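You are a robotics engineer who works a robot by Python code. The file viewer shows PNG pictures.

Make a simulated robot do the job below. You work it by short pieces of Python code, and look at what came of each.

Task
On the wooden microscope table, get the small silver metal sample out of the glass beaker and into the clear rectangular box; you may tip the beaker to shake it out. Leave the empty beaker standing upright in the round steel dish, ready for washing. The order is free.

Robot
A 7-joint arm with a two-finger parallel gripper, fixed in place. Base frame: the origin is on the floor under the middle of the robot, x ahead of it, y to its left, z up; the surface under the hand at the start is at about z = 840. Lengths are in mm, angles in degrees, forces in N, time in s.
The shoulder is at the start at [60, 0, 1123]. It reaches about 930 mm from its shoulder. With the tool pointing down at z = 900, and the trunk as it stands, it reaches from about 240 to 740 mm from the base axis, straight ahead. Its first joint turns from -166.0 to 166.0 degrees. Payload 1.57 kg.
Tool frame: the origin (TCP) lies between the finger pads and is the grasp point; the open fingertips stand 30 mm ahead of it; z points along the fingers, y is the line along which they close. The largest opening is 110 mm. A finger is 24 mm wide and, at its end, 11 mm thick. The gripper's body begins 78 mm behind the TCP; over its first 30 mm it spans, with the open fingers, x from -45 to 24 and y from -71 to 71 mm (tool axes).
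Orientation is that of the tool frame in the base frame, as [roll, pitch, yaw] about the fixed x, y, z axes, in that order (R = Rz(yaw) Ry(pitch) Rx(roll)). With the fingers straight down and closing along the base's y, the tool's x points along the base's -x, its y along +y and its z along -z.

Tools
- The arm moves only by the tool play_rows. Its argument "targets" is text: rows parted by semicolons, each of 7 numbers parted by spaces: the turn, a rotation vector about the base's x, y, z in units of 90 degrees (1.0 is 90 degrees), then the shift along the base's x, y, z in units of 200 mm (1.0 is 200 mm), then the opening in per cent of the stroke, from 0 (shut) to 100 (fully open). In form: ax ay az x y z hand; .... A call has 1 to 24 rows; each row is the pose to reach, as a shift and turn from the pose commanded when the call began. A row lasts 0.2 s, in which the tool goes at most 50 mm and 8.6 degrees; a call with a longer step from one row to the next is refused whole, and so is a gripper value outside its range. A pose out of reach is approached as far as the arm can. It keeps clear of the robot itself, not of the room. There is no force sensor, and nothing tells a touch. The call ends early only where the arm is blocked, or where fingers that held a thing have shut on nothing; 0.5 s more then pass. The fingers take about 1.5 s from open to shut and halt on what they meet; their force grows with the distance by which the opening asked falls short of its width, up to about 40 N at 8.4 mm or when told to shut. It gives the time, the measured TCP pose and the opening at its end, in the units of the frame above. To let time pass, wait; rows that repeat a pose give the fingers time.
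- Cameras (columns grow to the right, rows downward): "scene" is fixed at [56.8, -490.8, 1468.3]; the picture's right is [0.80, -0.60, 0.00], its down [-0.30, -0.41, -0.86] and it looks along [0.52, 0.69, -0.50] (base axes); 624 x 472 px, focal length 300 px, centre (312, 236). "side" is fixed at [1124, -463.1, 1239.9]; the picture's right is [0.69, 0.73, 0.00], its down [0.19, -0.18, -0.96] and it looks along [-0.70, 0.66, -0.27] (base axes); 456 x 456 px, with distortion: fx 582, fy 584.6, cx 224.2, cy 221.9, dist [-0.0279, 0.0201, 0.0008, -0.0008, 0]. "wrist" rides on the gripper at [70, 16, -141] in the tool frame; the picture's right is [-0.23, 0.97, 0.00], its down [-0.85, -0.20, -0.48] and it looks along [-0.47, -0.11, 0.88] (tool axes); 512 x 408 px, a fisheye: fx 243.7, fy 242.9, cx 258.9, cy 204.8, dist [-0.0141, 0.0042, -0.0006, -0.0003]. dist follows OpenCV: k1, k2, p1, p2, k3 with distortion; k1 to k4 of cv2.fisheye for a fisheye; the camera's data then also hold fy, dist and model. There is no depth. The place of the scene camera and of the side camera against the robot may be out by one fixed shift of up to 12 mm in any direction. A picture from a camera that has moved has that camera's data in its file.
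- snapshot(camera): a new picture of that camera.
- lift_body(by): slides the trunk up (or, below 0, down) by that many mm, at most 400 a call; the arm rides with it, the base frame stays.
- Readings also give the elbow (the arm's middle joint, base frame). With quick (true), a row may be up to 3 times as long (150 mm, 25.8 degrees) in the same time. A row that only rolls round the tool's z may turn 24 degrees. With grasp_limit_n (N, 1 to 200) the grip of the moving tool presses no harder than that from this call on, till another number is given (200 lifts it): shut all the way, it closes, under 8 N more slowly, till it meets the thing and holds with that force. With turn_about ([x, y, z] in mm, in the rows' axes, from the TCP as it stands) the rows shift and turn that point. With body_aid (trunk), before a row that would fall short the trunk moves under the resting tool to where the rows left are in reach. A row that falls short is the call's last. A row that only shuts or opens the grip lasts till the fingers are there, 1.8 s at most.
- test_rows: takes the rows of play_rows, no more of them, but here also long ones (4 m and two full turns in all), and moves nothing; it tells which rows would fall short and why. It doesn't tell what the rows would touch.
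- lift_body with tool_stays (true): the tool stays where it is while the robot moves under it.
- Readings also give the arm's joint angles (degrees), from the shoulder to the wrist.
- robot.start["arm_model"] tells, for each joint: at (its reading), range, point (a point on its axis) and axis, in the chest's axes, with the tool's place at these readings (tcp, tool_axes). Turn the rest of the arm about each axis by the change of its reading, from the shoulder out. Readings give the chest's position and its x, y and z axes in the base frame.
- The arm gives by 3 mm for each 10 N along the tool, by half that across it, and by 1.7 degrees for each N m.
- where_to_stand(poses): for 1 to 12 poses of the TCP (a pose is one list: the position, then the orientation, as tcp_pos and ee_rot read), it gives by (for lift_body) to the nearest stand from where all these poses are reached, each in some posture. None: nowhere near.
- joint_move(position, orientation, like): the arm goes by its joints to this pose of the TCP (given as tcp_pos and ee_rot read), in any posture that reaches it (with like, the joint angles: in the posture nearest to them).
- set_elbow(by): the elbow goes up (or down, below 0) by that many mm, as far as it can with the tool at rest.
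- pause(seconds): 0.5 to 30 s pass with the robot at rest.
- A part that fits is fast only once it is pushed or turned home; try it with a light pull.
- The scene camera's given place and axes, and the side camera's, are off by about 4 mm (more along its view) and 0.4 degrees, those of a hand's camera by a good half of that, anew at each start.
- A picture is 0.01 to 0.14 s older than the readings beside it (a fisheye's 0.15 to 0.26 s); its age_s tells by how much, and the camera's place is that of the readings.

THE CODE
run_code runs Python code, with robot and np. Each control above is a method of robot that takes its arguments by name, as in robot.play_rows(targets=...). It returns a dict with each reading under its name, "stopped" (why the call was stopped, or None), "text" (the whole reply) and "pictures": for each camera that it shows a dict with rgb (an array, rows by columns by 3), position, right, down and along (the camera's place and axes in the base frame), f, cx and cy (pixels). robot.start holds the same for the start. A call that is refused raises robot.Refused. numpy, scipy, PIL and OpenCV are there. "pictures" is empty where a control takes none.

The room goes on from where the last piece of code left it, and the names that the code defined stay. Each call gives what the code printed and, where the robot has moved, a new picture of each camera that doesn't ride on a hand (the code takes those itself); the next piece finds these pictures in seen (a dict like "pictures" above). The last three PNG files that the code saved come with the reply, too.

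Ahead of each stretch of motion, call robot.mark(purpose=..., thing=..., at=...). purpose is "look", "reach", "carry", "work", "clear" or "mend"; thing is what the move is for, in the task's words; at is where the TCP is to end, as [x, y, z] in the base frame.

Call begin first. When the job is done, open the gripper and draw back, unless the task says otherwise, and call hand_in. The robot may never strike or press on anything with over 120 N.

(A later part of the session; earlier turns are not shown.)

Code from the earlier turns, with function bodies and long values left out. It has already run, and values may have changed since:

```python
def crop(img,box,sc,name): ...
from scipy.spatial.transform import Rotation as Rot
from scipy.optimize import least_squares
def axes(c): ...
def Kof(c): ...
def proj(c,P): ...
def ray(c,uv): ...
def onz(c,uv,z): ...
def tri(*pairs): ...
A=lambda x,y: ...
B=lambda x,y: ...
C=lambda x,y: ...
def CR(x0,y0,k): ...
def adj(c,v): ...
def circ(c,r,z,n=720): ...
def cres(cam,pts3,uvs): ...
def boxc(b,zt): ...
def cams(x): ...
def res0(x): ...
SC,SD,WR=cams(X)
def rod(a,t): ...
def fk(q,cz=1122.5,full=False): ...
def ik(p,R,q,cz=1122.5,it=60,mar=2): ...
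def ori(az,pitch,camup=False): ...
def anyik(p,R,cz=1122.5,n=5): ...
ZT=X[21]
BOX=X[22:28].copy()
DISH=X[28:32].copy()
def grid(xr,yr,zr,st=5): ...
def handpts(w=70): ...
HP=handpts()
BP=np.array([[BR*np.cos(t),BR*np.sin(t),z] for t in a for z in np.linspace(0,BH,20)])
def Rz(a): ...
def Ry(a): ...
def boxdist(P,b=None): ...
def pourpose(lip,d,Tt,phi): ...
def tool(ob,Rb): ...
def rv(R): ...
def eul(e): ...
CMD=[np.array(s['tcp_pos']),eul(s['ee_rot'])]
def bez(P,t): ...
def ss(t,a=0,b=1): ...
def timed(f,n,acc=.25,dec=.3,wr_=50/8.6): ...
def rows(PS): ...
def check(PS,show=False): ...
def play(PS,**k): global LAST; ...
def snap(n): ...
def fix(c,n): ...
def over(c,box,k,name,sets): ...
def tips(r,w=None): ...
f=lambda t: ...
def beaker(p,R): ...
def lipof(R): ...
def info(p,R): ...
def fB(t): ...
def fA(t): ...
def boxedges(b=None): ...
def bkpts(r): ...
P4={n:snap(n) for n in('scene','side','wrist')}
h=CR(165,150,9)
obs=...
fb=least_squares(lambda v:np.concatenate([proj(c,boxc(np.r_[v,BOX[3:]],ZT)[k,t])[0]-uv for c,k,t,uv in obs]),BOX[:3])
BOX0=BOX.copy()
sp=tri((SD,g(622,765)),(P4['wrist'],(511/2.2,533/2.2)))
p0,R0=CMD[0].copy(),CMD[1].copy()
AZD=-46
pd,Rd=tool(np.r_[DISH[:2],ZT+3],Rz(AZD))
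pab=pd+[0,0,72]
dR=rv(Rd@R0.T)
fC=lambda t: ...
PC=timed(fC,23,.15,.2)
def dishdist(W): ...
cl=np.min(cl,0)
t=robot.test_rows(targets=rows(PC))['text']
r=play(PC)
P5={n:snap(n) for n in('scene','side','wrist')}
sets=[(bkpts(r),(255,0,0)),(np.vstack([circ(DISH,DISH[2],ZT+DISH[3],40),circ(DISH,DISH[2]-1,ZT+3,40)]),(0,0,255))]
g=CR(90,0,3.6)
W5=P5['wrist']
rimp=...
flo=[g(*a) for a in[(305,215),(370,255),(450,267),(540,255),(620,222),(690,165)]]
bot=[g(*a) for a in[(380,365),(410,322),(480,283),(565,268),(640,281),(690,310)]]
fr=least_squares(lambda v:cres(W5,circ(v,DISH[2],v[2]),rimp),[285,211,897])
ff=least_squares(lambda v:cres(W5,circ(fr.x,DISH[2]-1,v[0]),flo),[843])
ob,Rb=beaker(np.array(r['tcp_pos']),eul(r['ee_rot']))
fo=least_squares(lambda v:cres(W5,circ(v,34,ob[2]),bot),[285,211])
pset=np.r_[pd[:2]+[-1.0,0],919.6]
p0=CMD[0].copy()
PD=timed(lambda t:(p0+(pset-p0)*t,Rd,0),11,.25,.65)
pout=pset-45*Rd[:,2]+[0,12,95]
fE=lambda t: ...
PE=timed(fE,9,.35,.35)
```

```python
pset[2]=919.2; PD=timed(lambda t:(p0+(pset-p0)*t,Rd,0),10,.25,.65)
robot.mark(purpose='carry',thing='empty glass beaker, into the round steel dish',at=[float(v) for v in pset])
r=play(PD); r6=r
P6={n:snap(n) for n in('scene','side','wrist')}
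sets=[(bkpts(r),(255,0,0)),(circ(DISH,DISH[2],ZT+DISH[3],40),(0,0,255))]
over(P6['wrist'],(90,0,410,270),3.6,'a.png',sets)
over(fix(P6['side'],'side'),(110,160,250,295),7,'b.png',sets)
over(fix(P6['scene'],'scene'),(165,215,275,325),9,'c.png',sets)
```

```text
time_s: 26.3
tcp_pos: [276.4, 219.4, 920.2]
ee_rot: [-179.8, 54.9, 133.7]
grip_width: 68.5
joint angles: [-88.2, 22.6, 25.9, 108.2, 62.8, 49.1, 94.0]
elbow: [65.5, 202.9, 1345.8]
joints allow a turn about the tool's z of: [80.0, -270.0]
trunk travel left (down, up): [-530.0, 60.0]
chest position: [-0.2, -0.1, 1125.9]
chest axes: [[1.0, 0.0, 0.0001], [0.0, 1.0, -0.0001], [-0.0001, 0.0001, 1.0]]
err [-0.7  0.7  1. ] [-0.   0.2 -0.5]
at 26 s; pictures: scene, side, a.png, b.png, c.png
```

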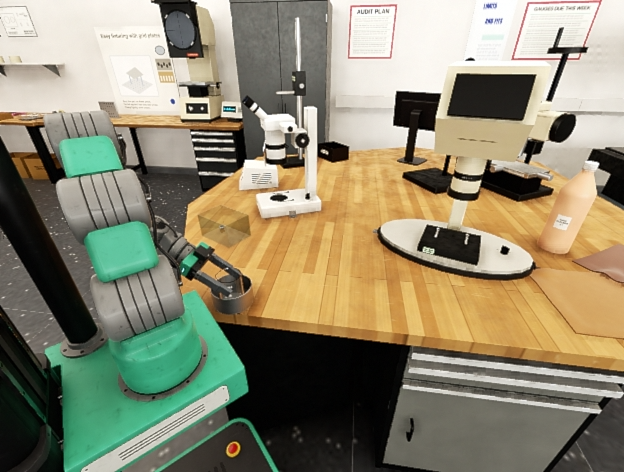

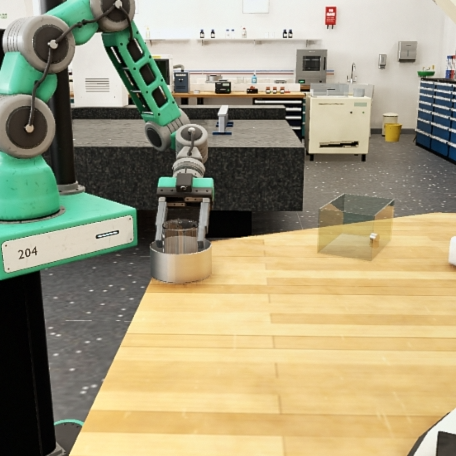

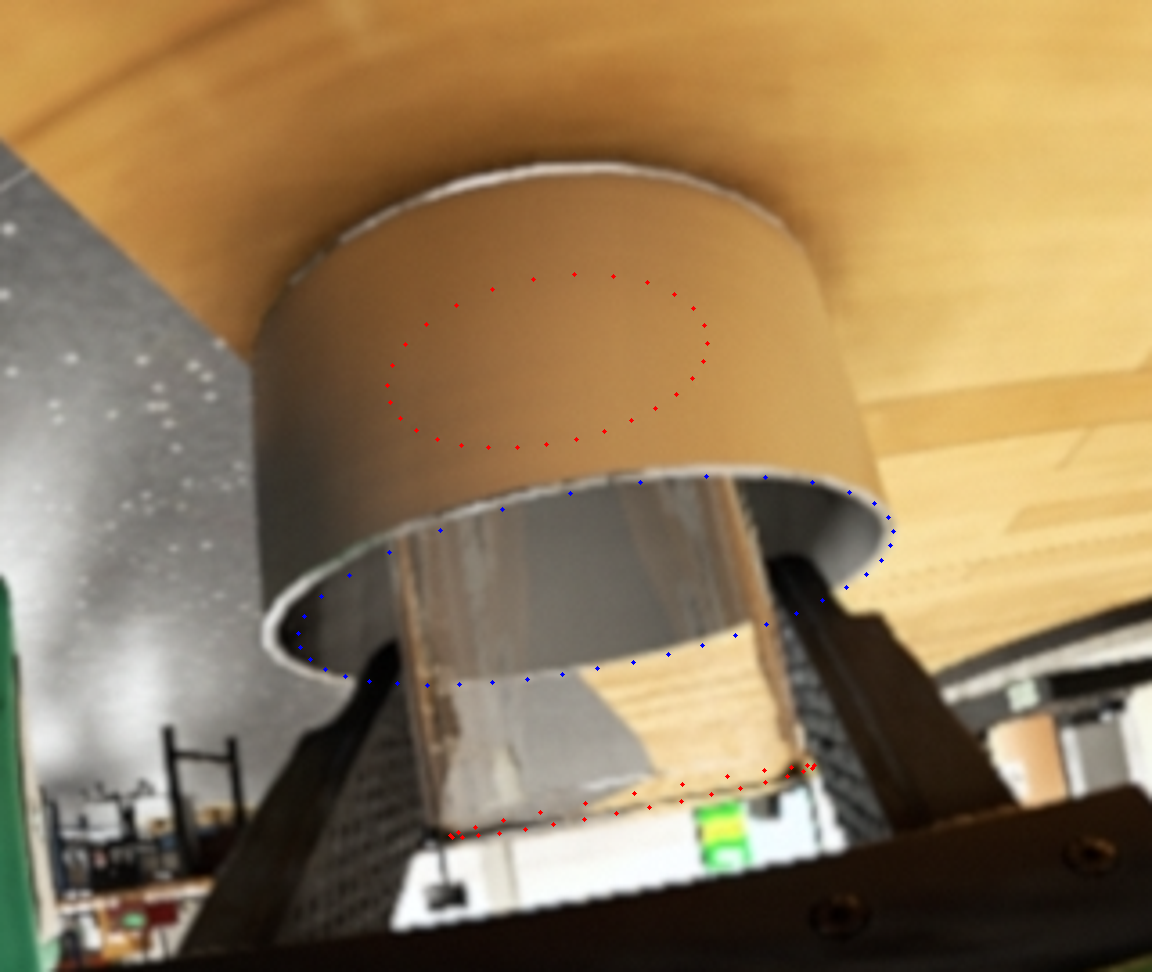

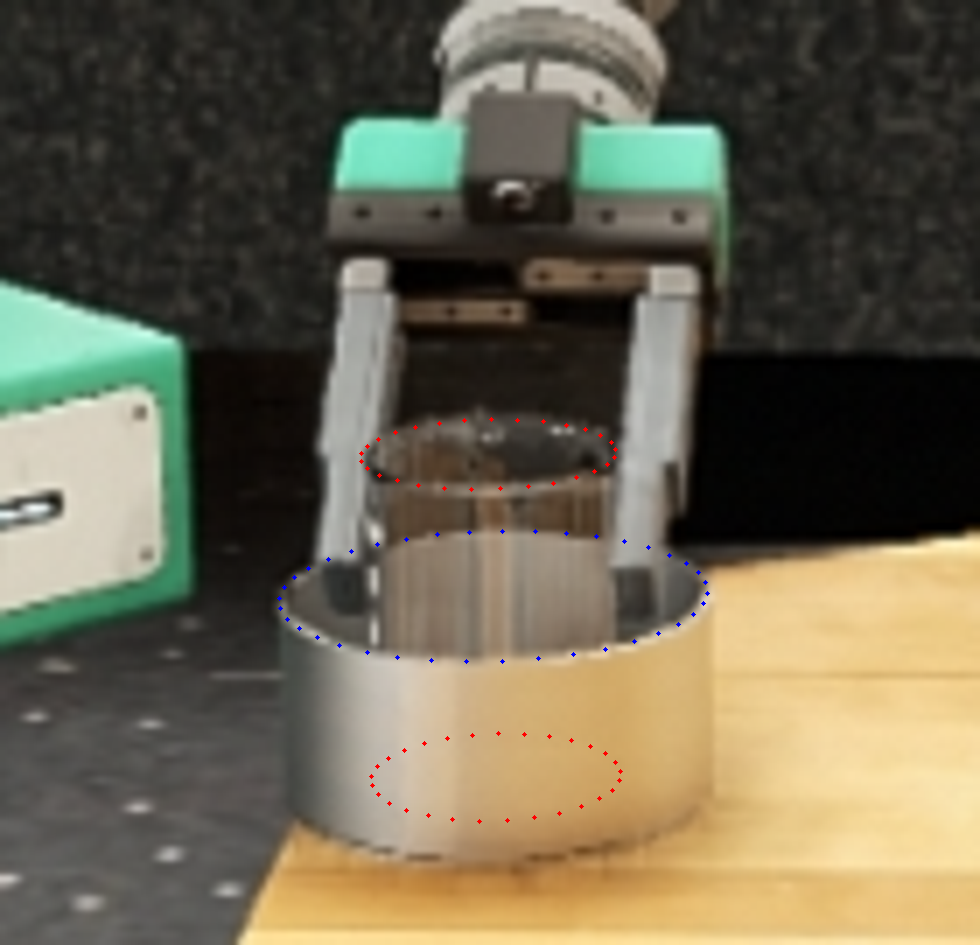

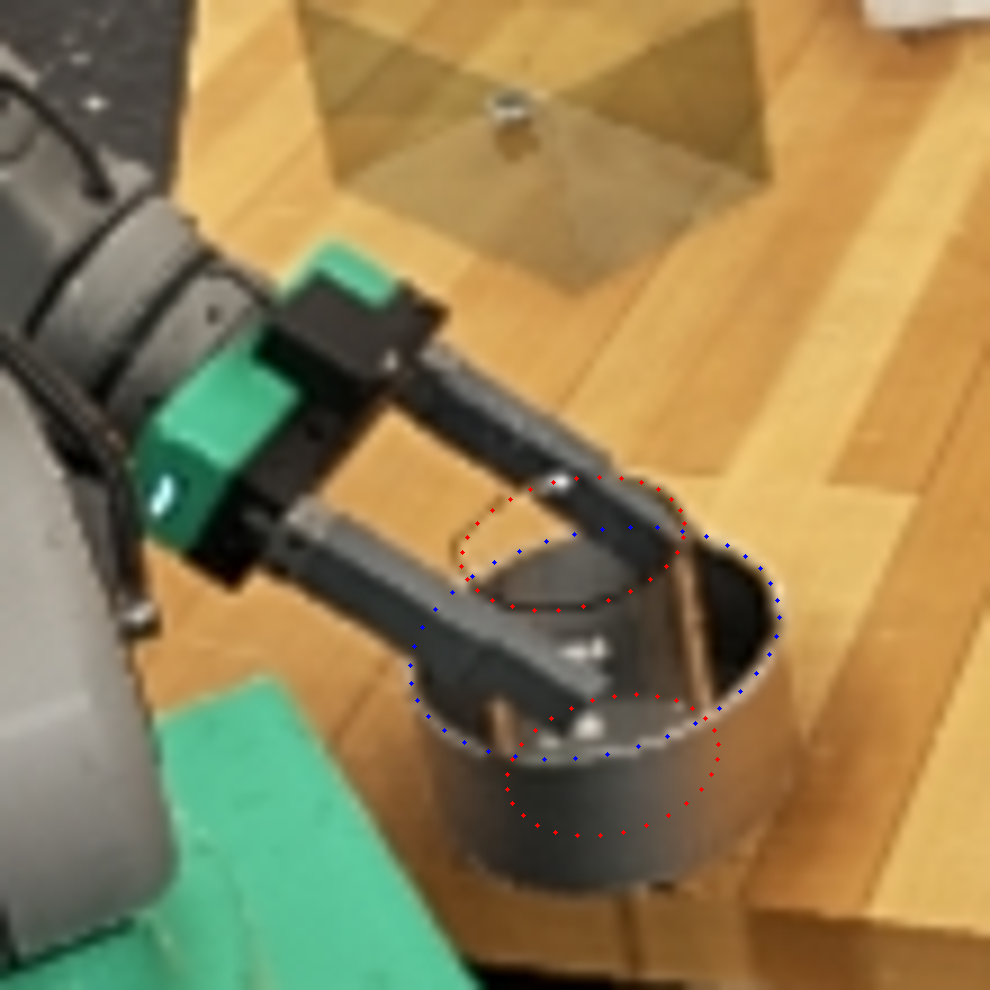

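```python
pout=pset-50*Rd[:,2]+[0,25,105]
fE=lambda t:(bez([pset,pset-32*Rd[:,2]+[0,0,32],pout],t),ori(AZD,35+19*ss(t,.1,1)),76+24*ss(t,.05,.6))
PE=[(pset,Rd,76)]+timed(fE,9,.4,.35)
t=robot.test_rows(targets=rows(PE))['text']; print(t); assert 'every row' in t
robot.mark(purpose='clear',thing='glass beaker standing in the steel dish',at=[float(v) for v in pout])
r=play(PE)
P7={n:snap(n) for n in('scene','side','wrist')}
over(P7['wrist'],(0,0,512,408),2.2,'a.png',[])
over(fix(P7['side'],'side'),(120,110,420,300),4,'b.png',[(circ([284,211.5],35,ZT+95.5,16),(255,0,0))])
over(fix(P7['scene'],'scene'),(165,190,285,325),8,'c.png',[(circ([284,211.5],35,ZT+95.5,16),(255,0,0))])
```

```text
every row is in reach
time_s: 29.2
tcp_pos: [248.3, 272.9, 1052.7]
ee_rot: [-180.0, 35.9, 134.1]
grip_width: 110.1
joint angles: [-87.2, 5.6, 13.1, 109.0, 67.4, 62.5, 74.4]
elbow: [66.3, 99.9, 1417.5]
joints allow a turn about the tool's z of: [100.0, -240.0]
trunk travel left (down, up): [-530.0, 60.0]
chest position: [-0.1, 0.2, 1125.8]
chest axes: [[1.0, 0.0, 0.0], [0.0, 1.0, -0.0003], [0.0, 0.0003, 1.0]]
err [-0.3 -0.2 -0.2] [0.1 0.1 0.1]
at 29 s; pictures: scene, side, a.png, b.png, c.png
```

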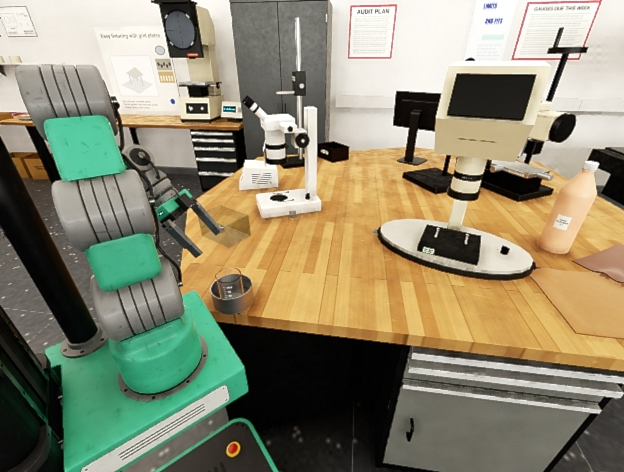

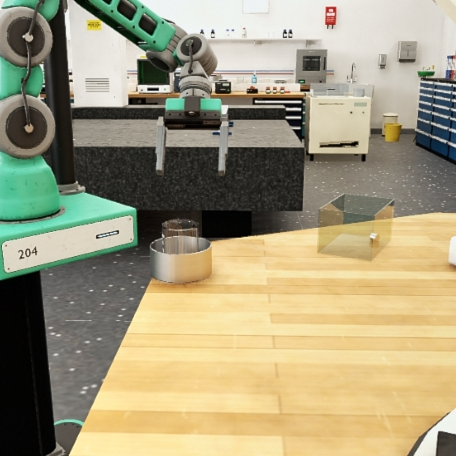

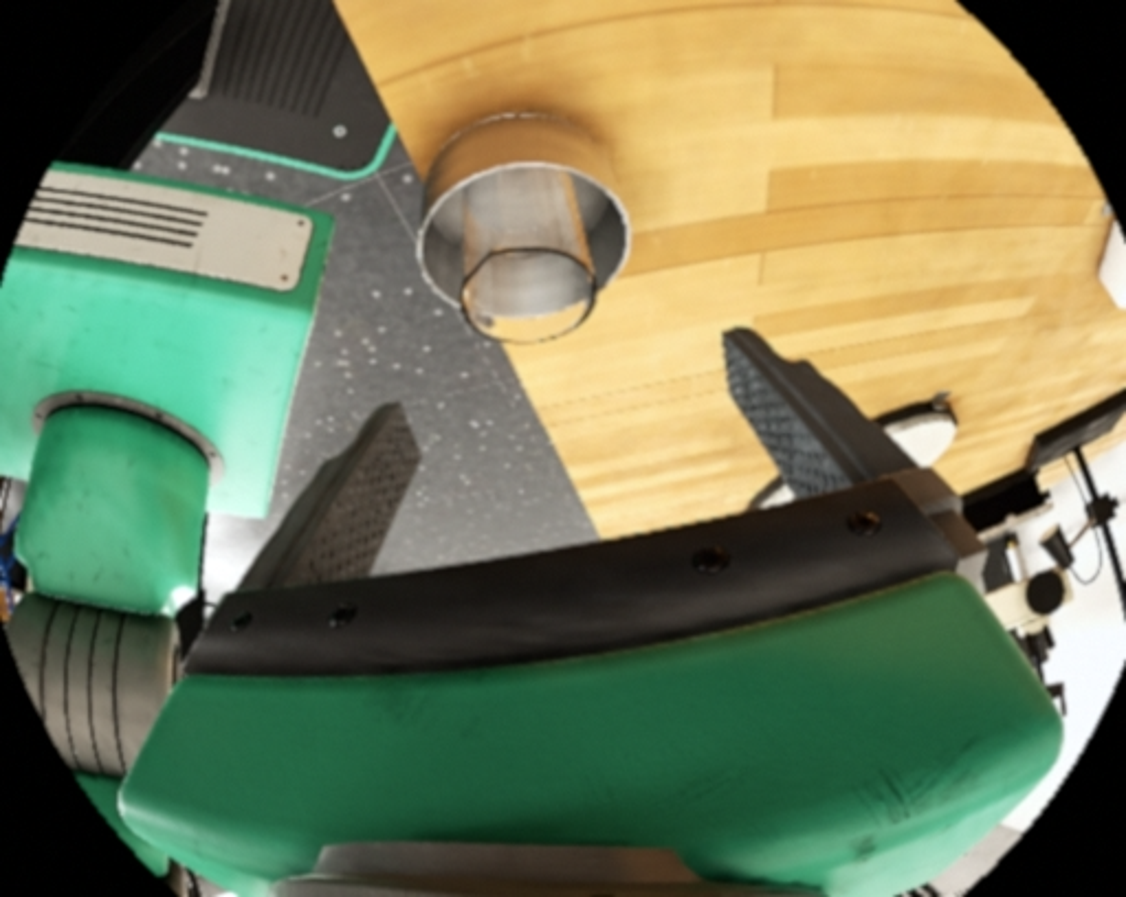

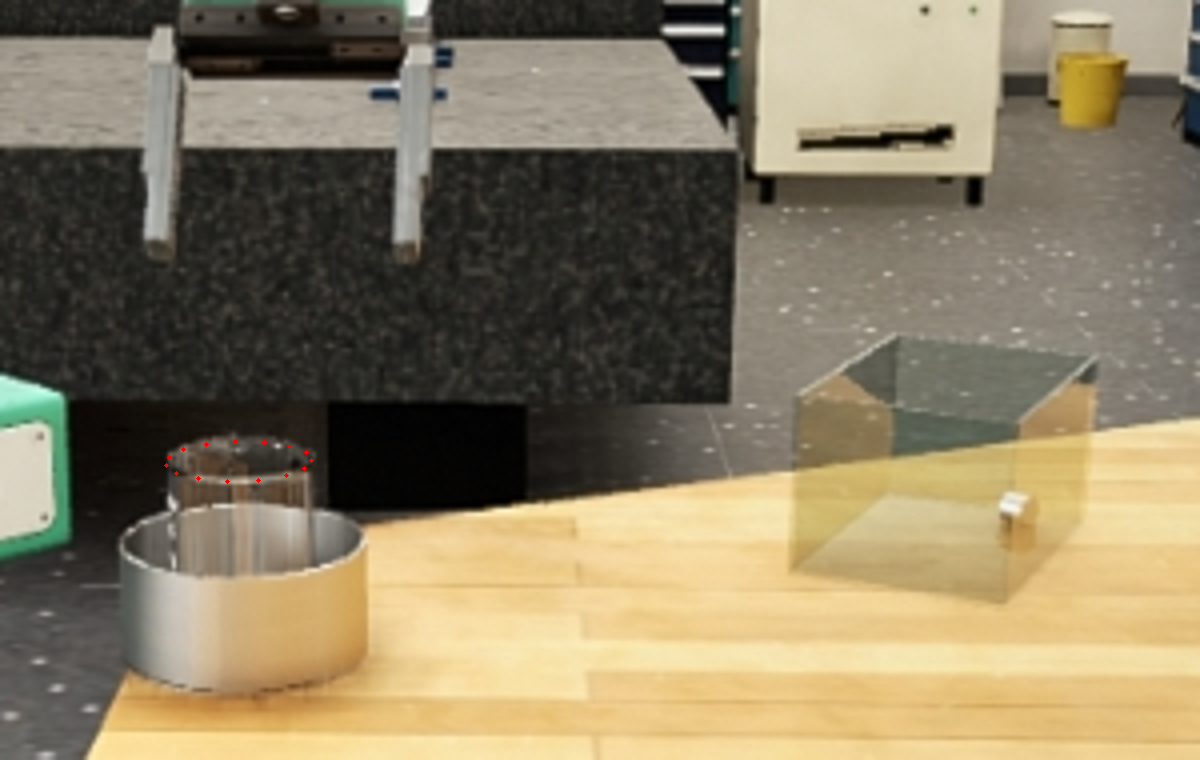

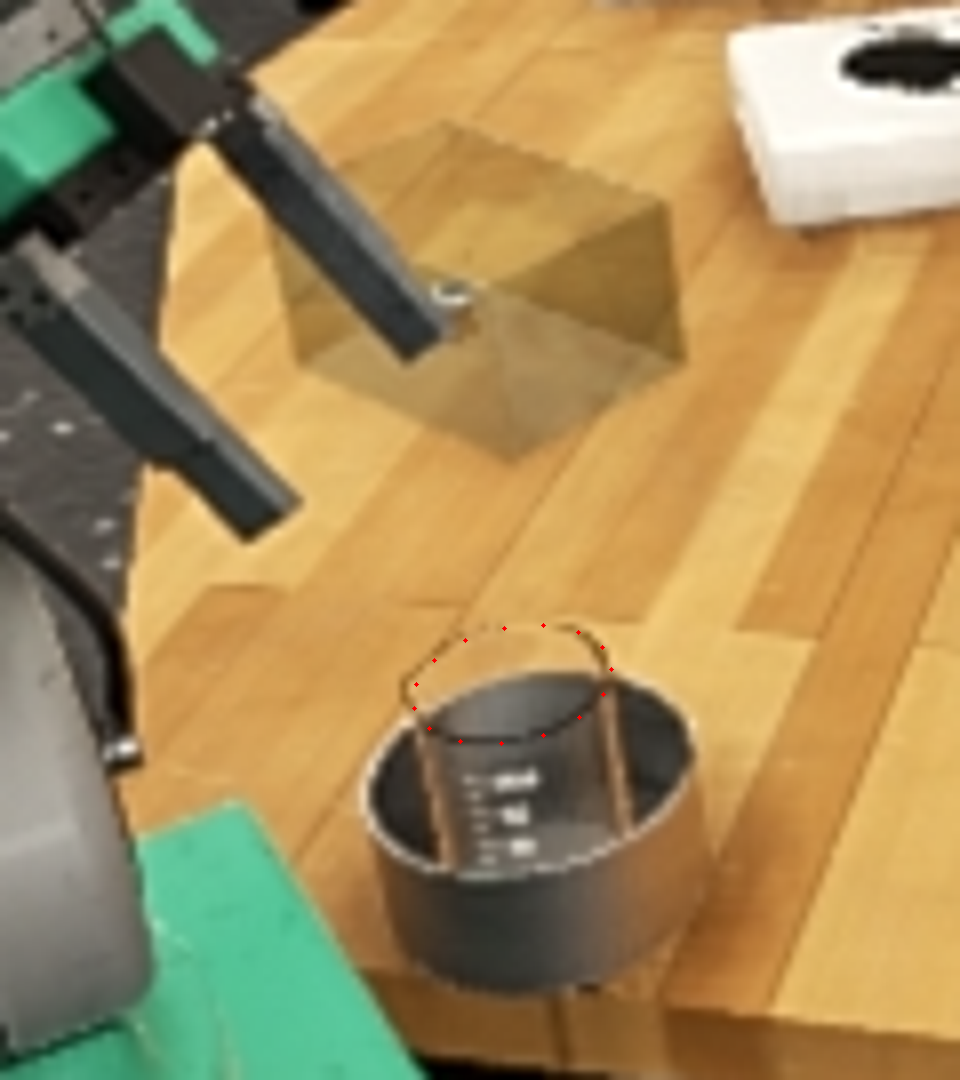

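Request:
hand_in()

```text
Handed in.
```

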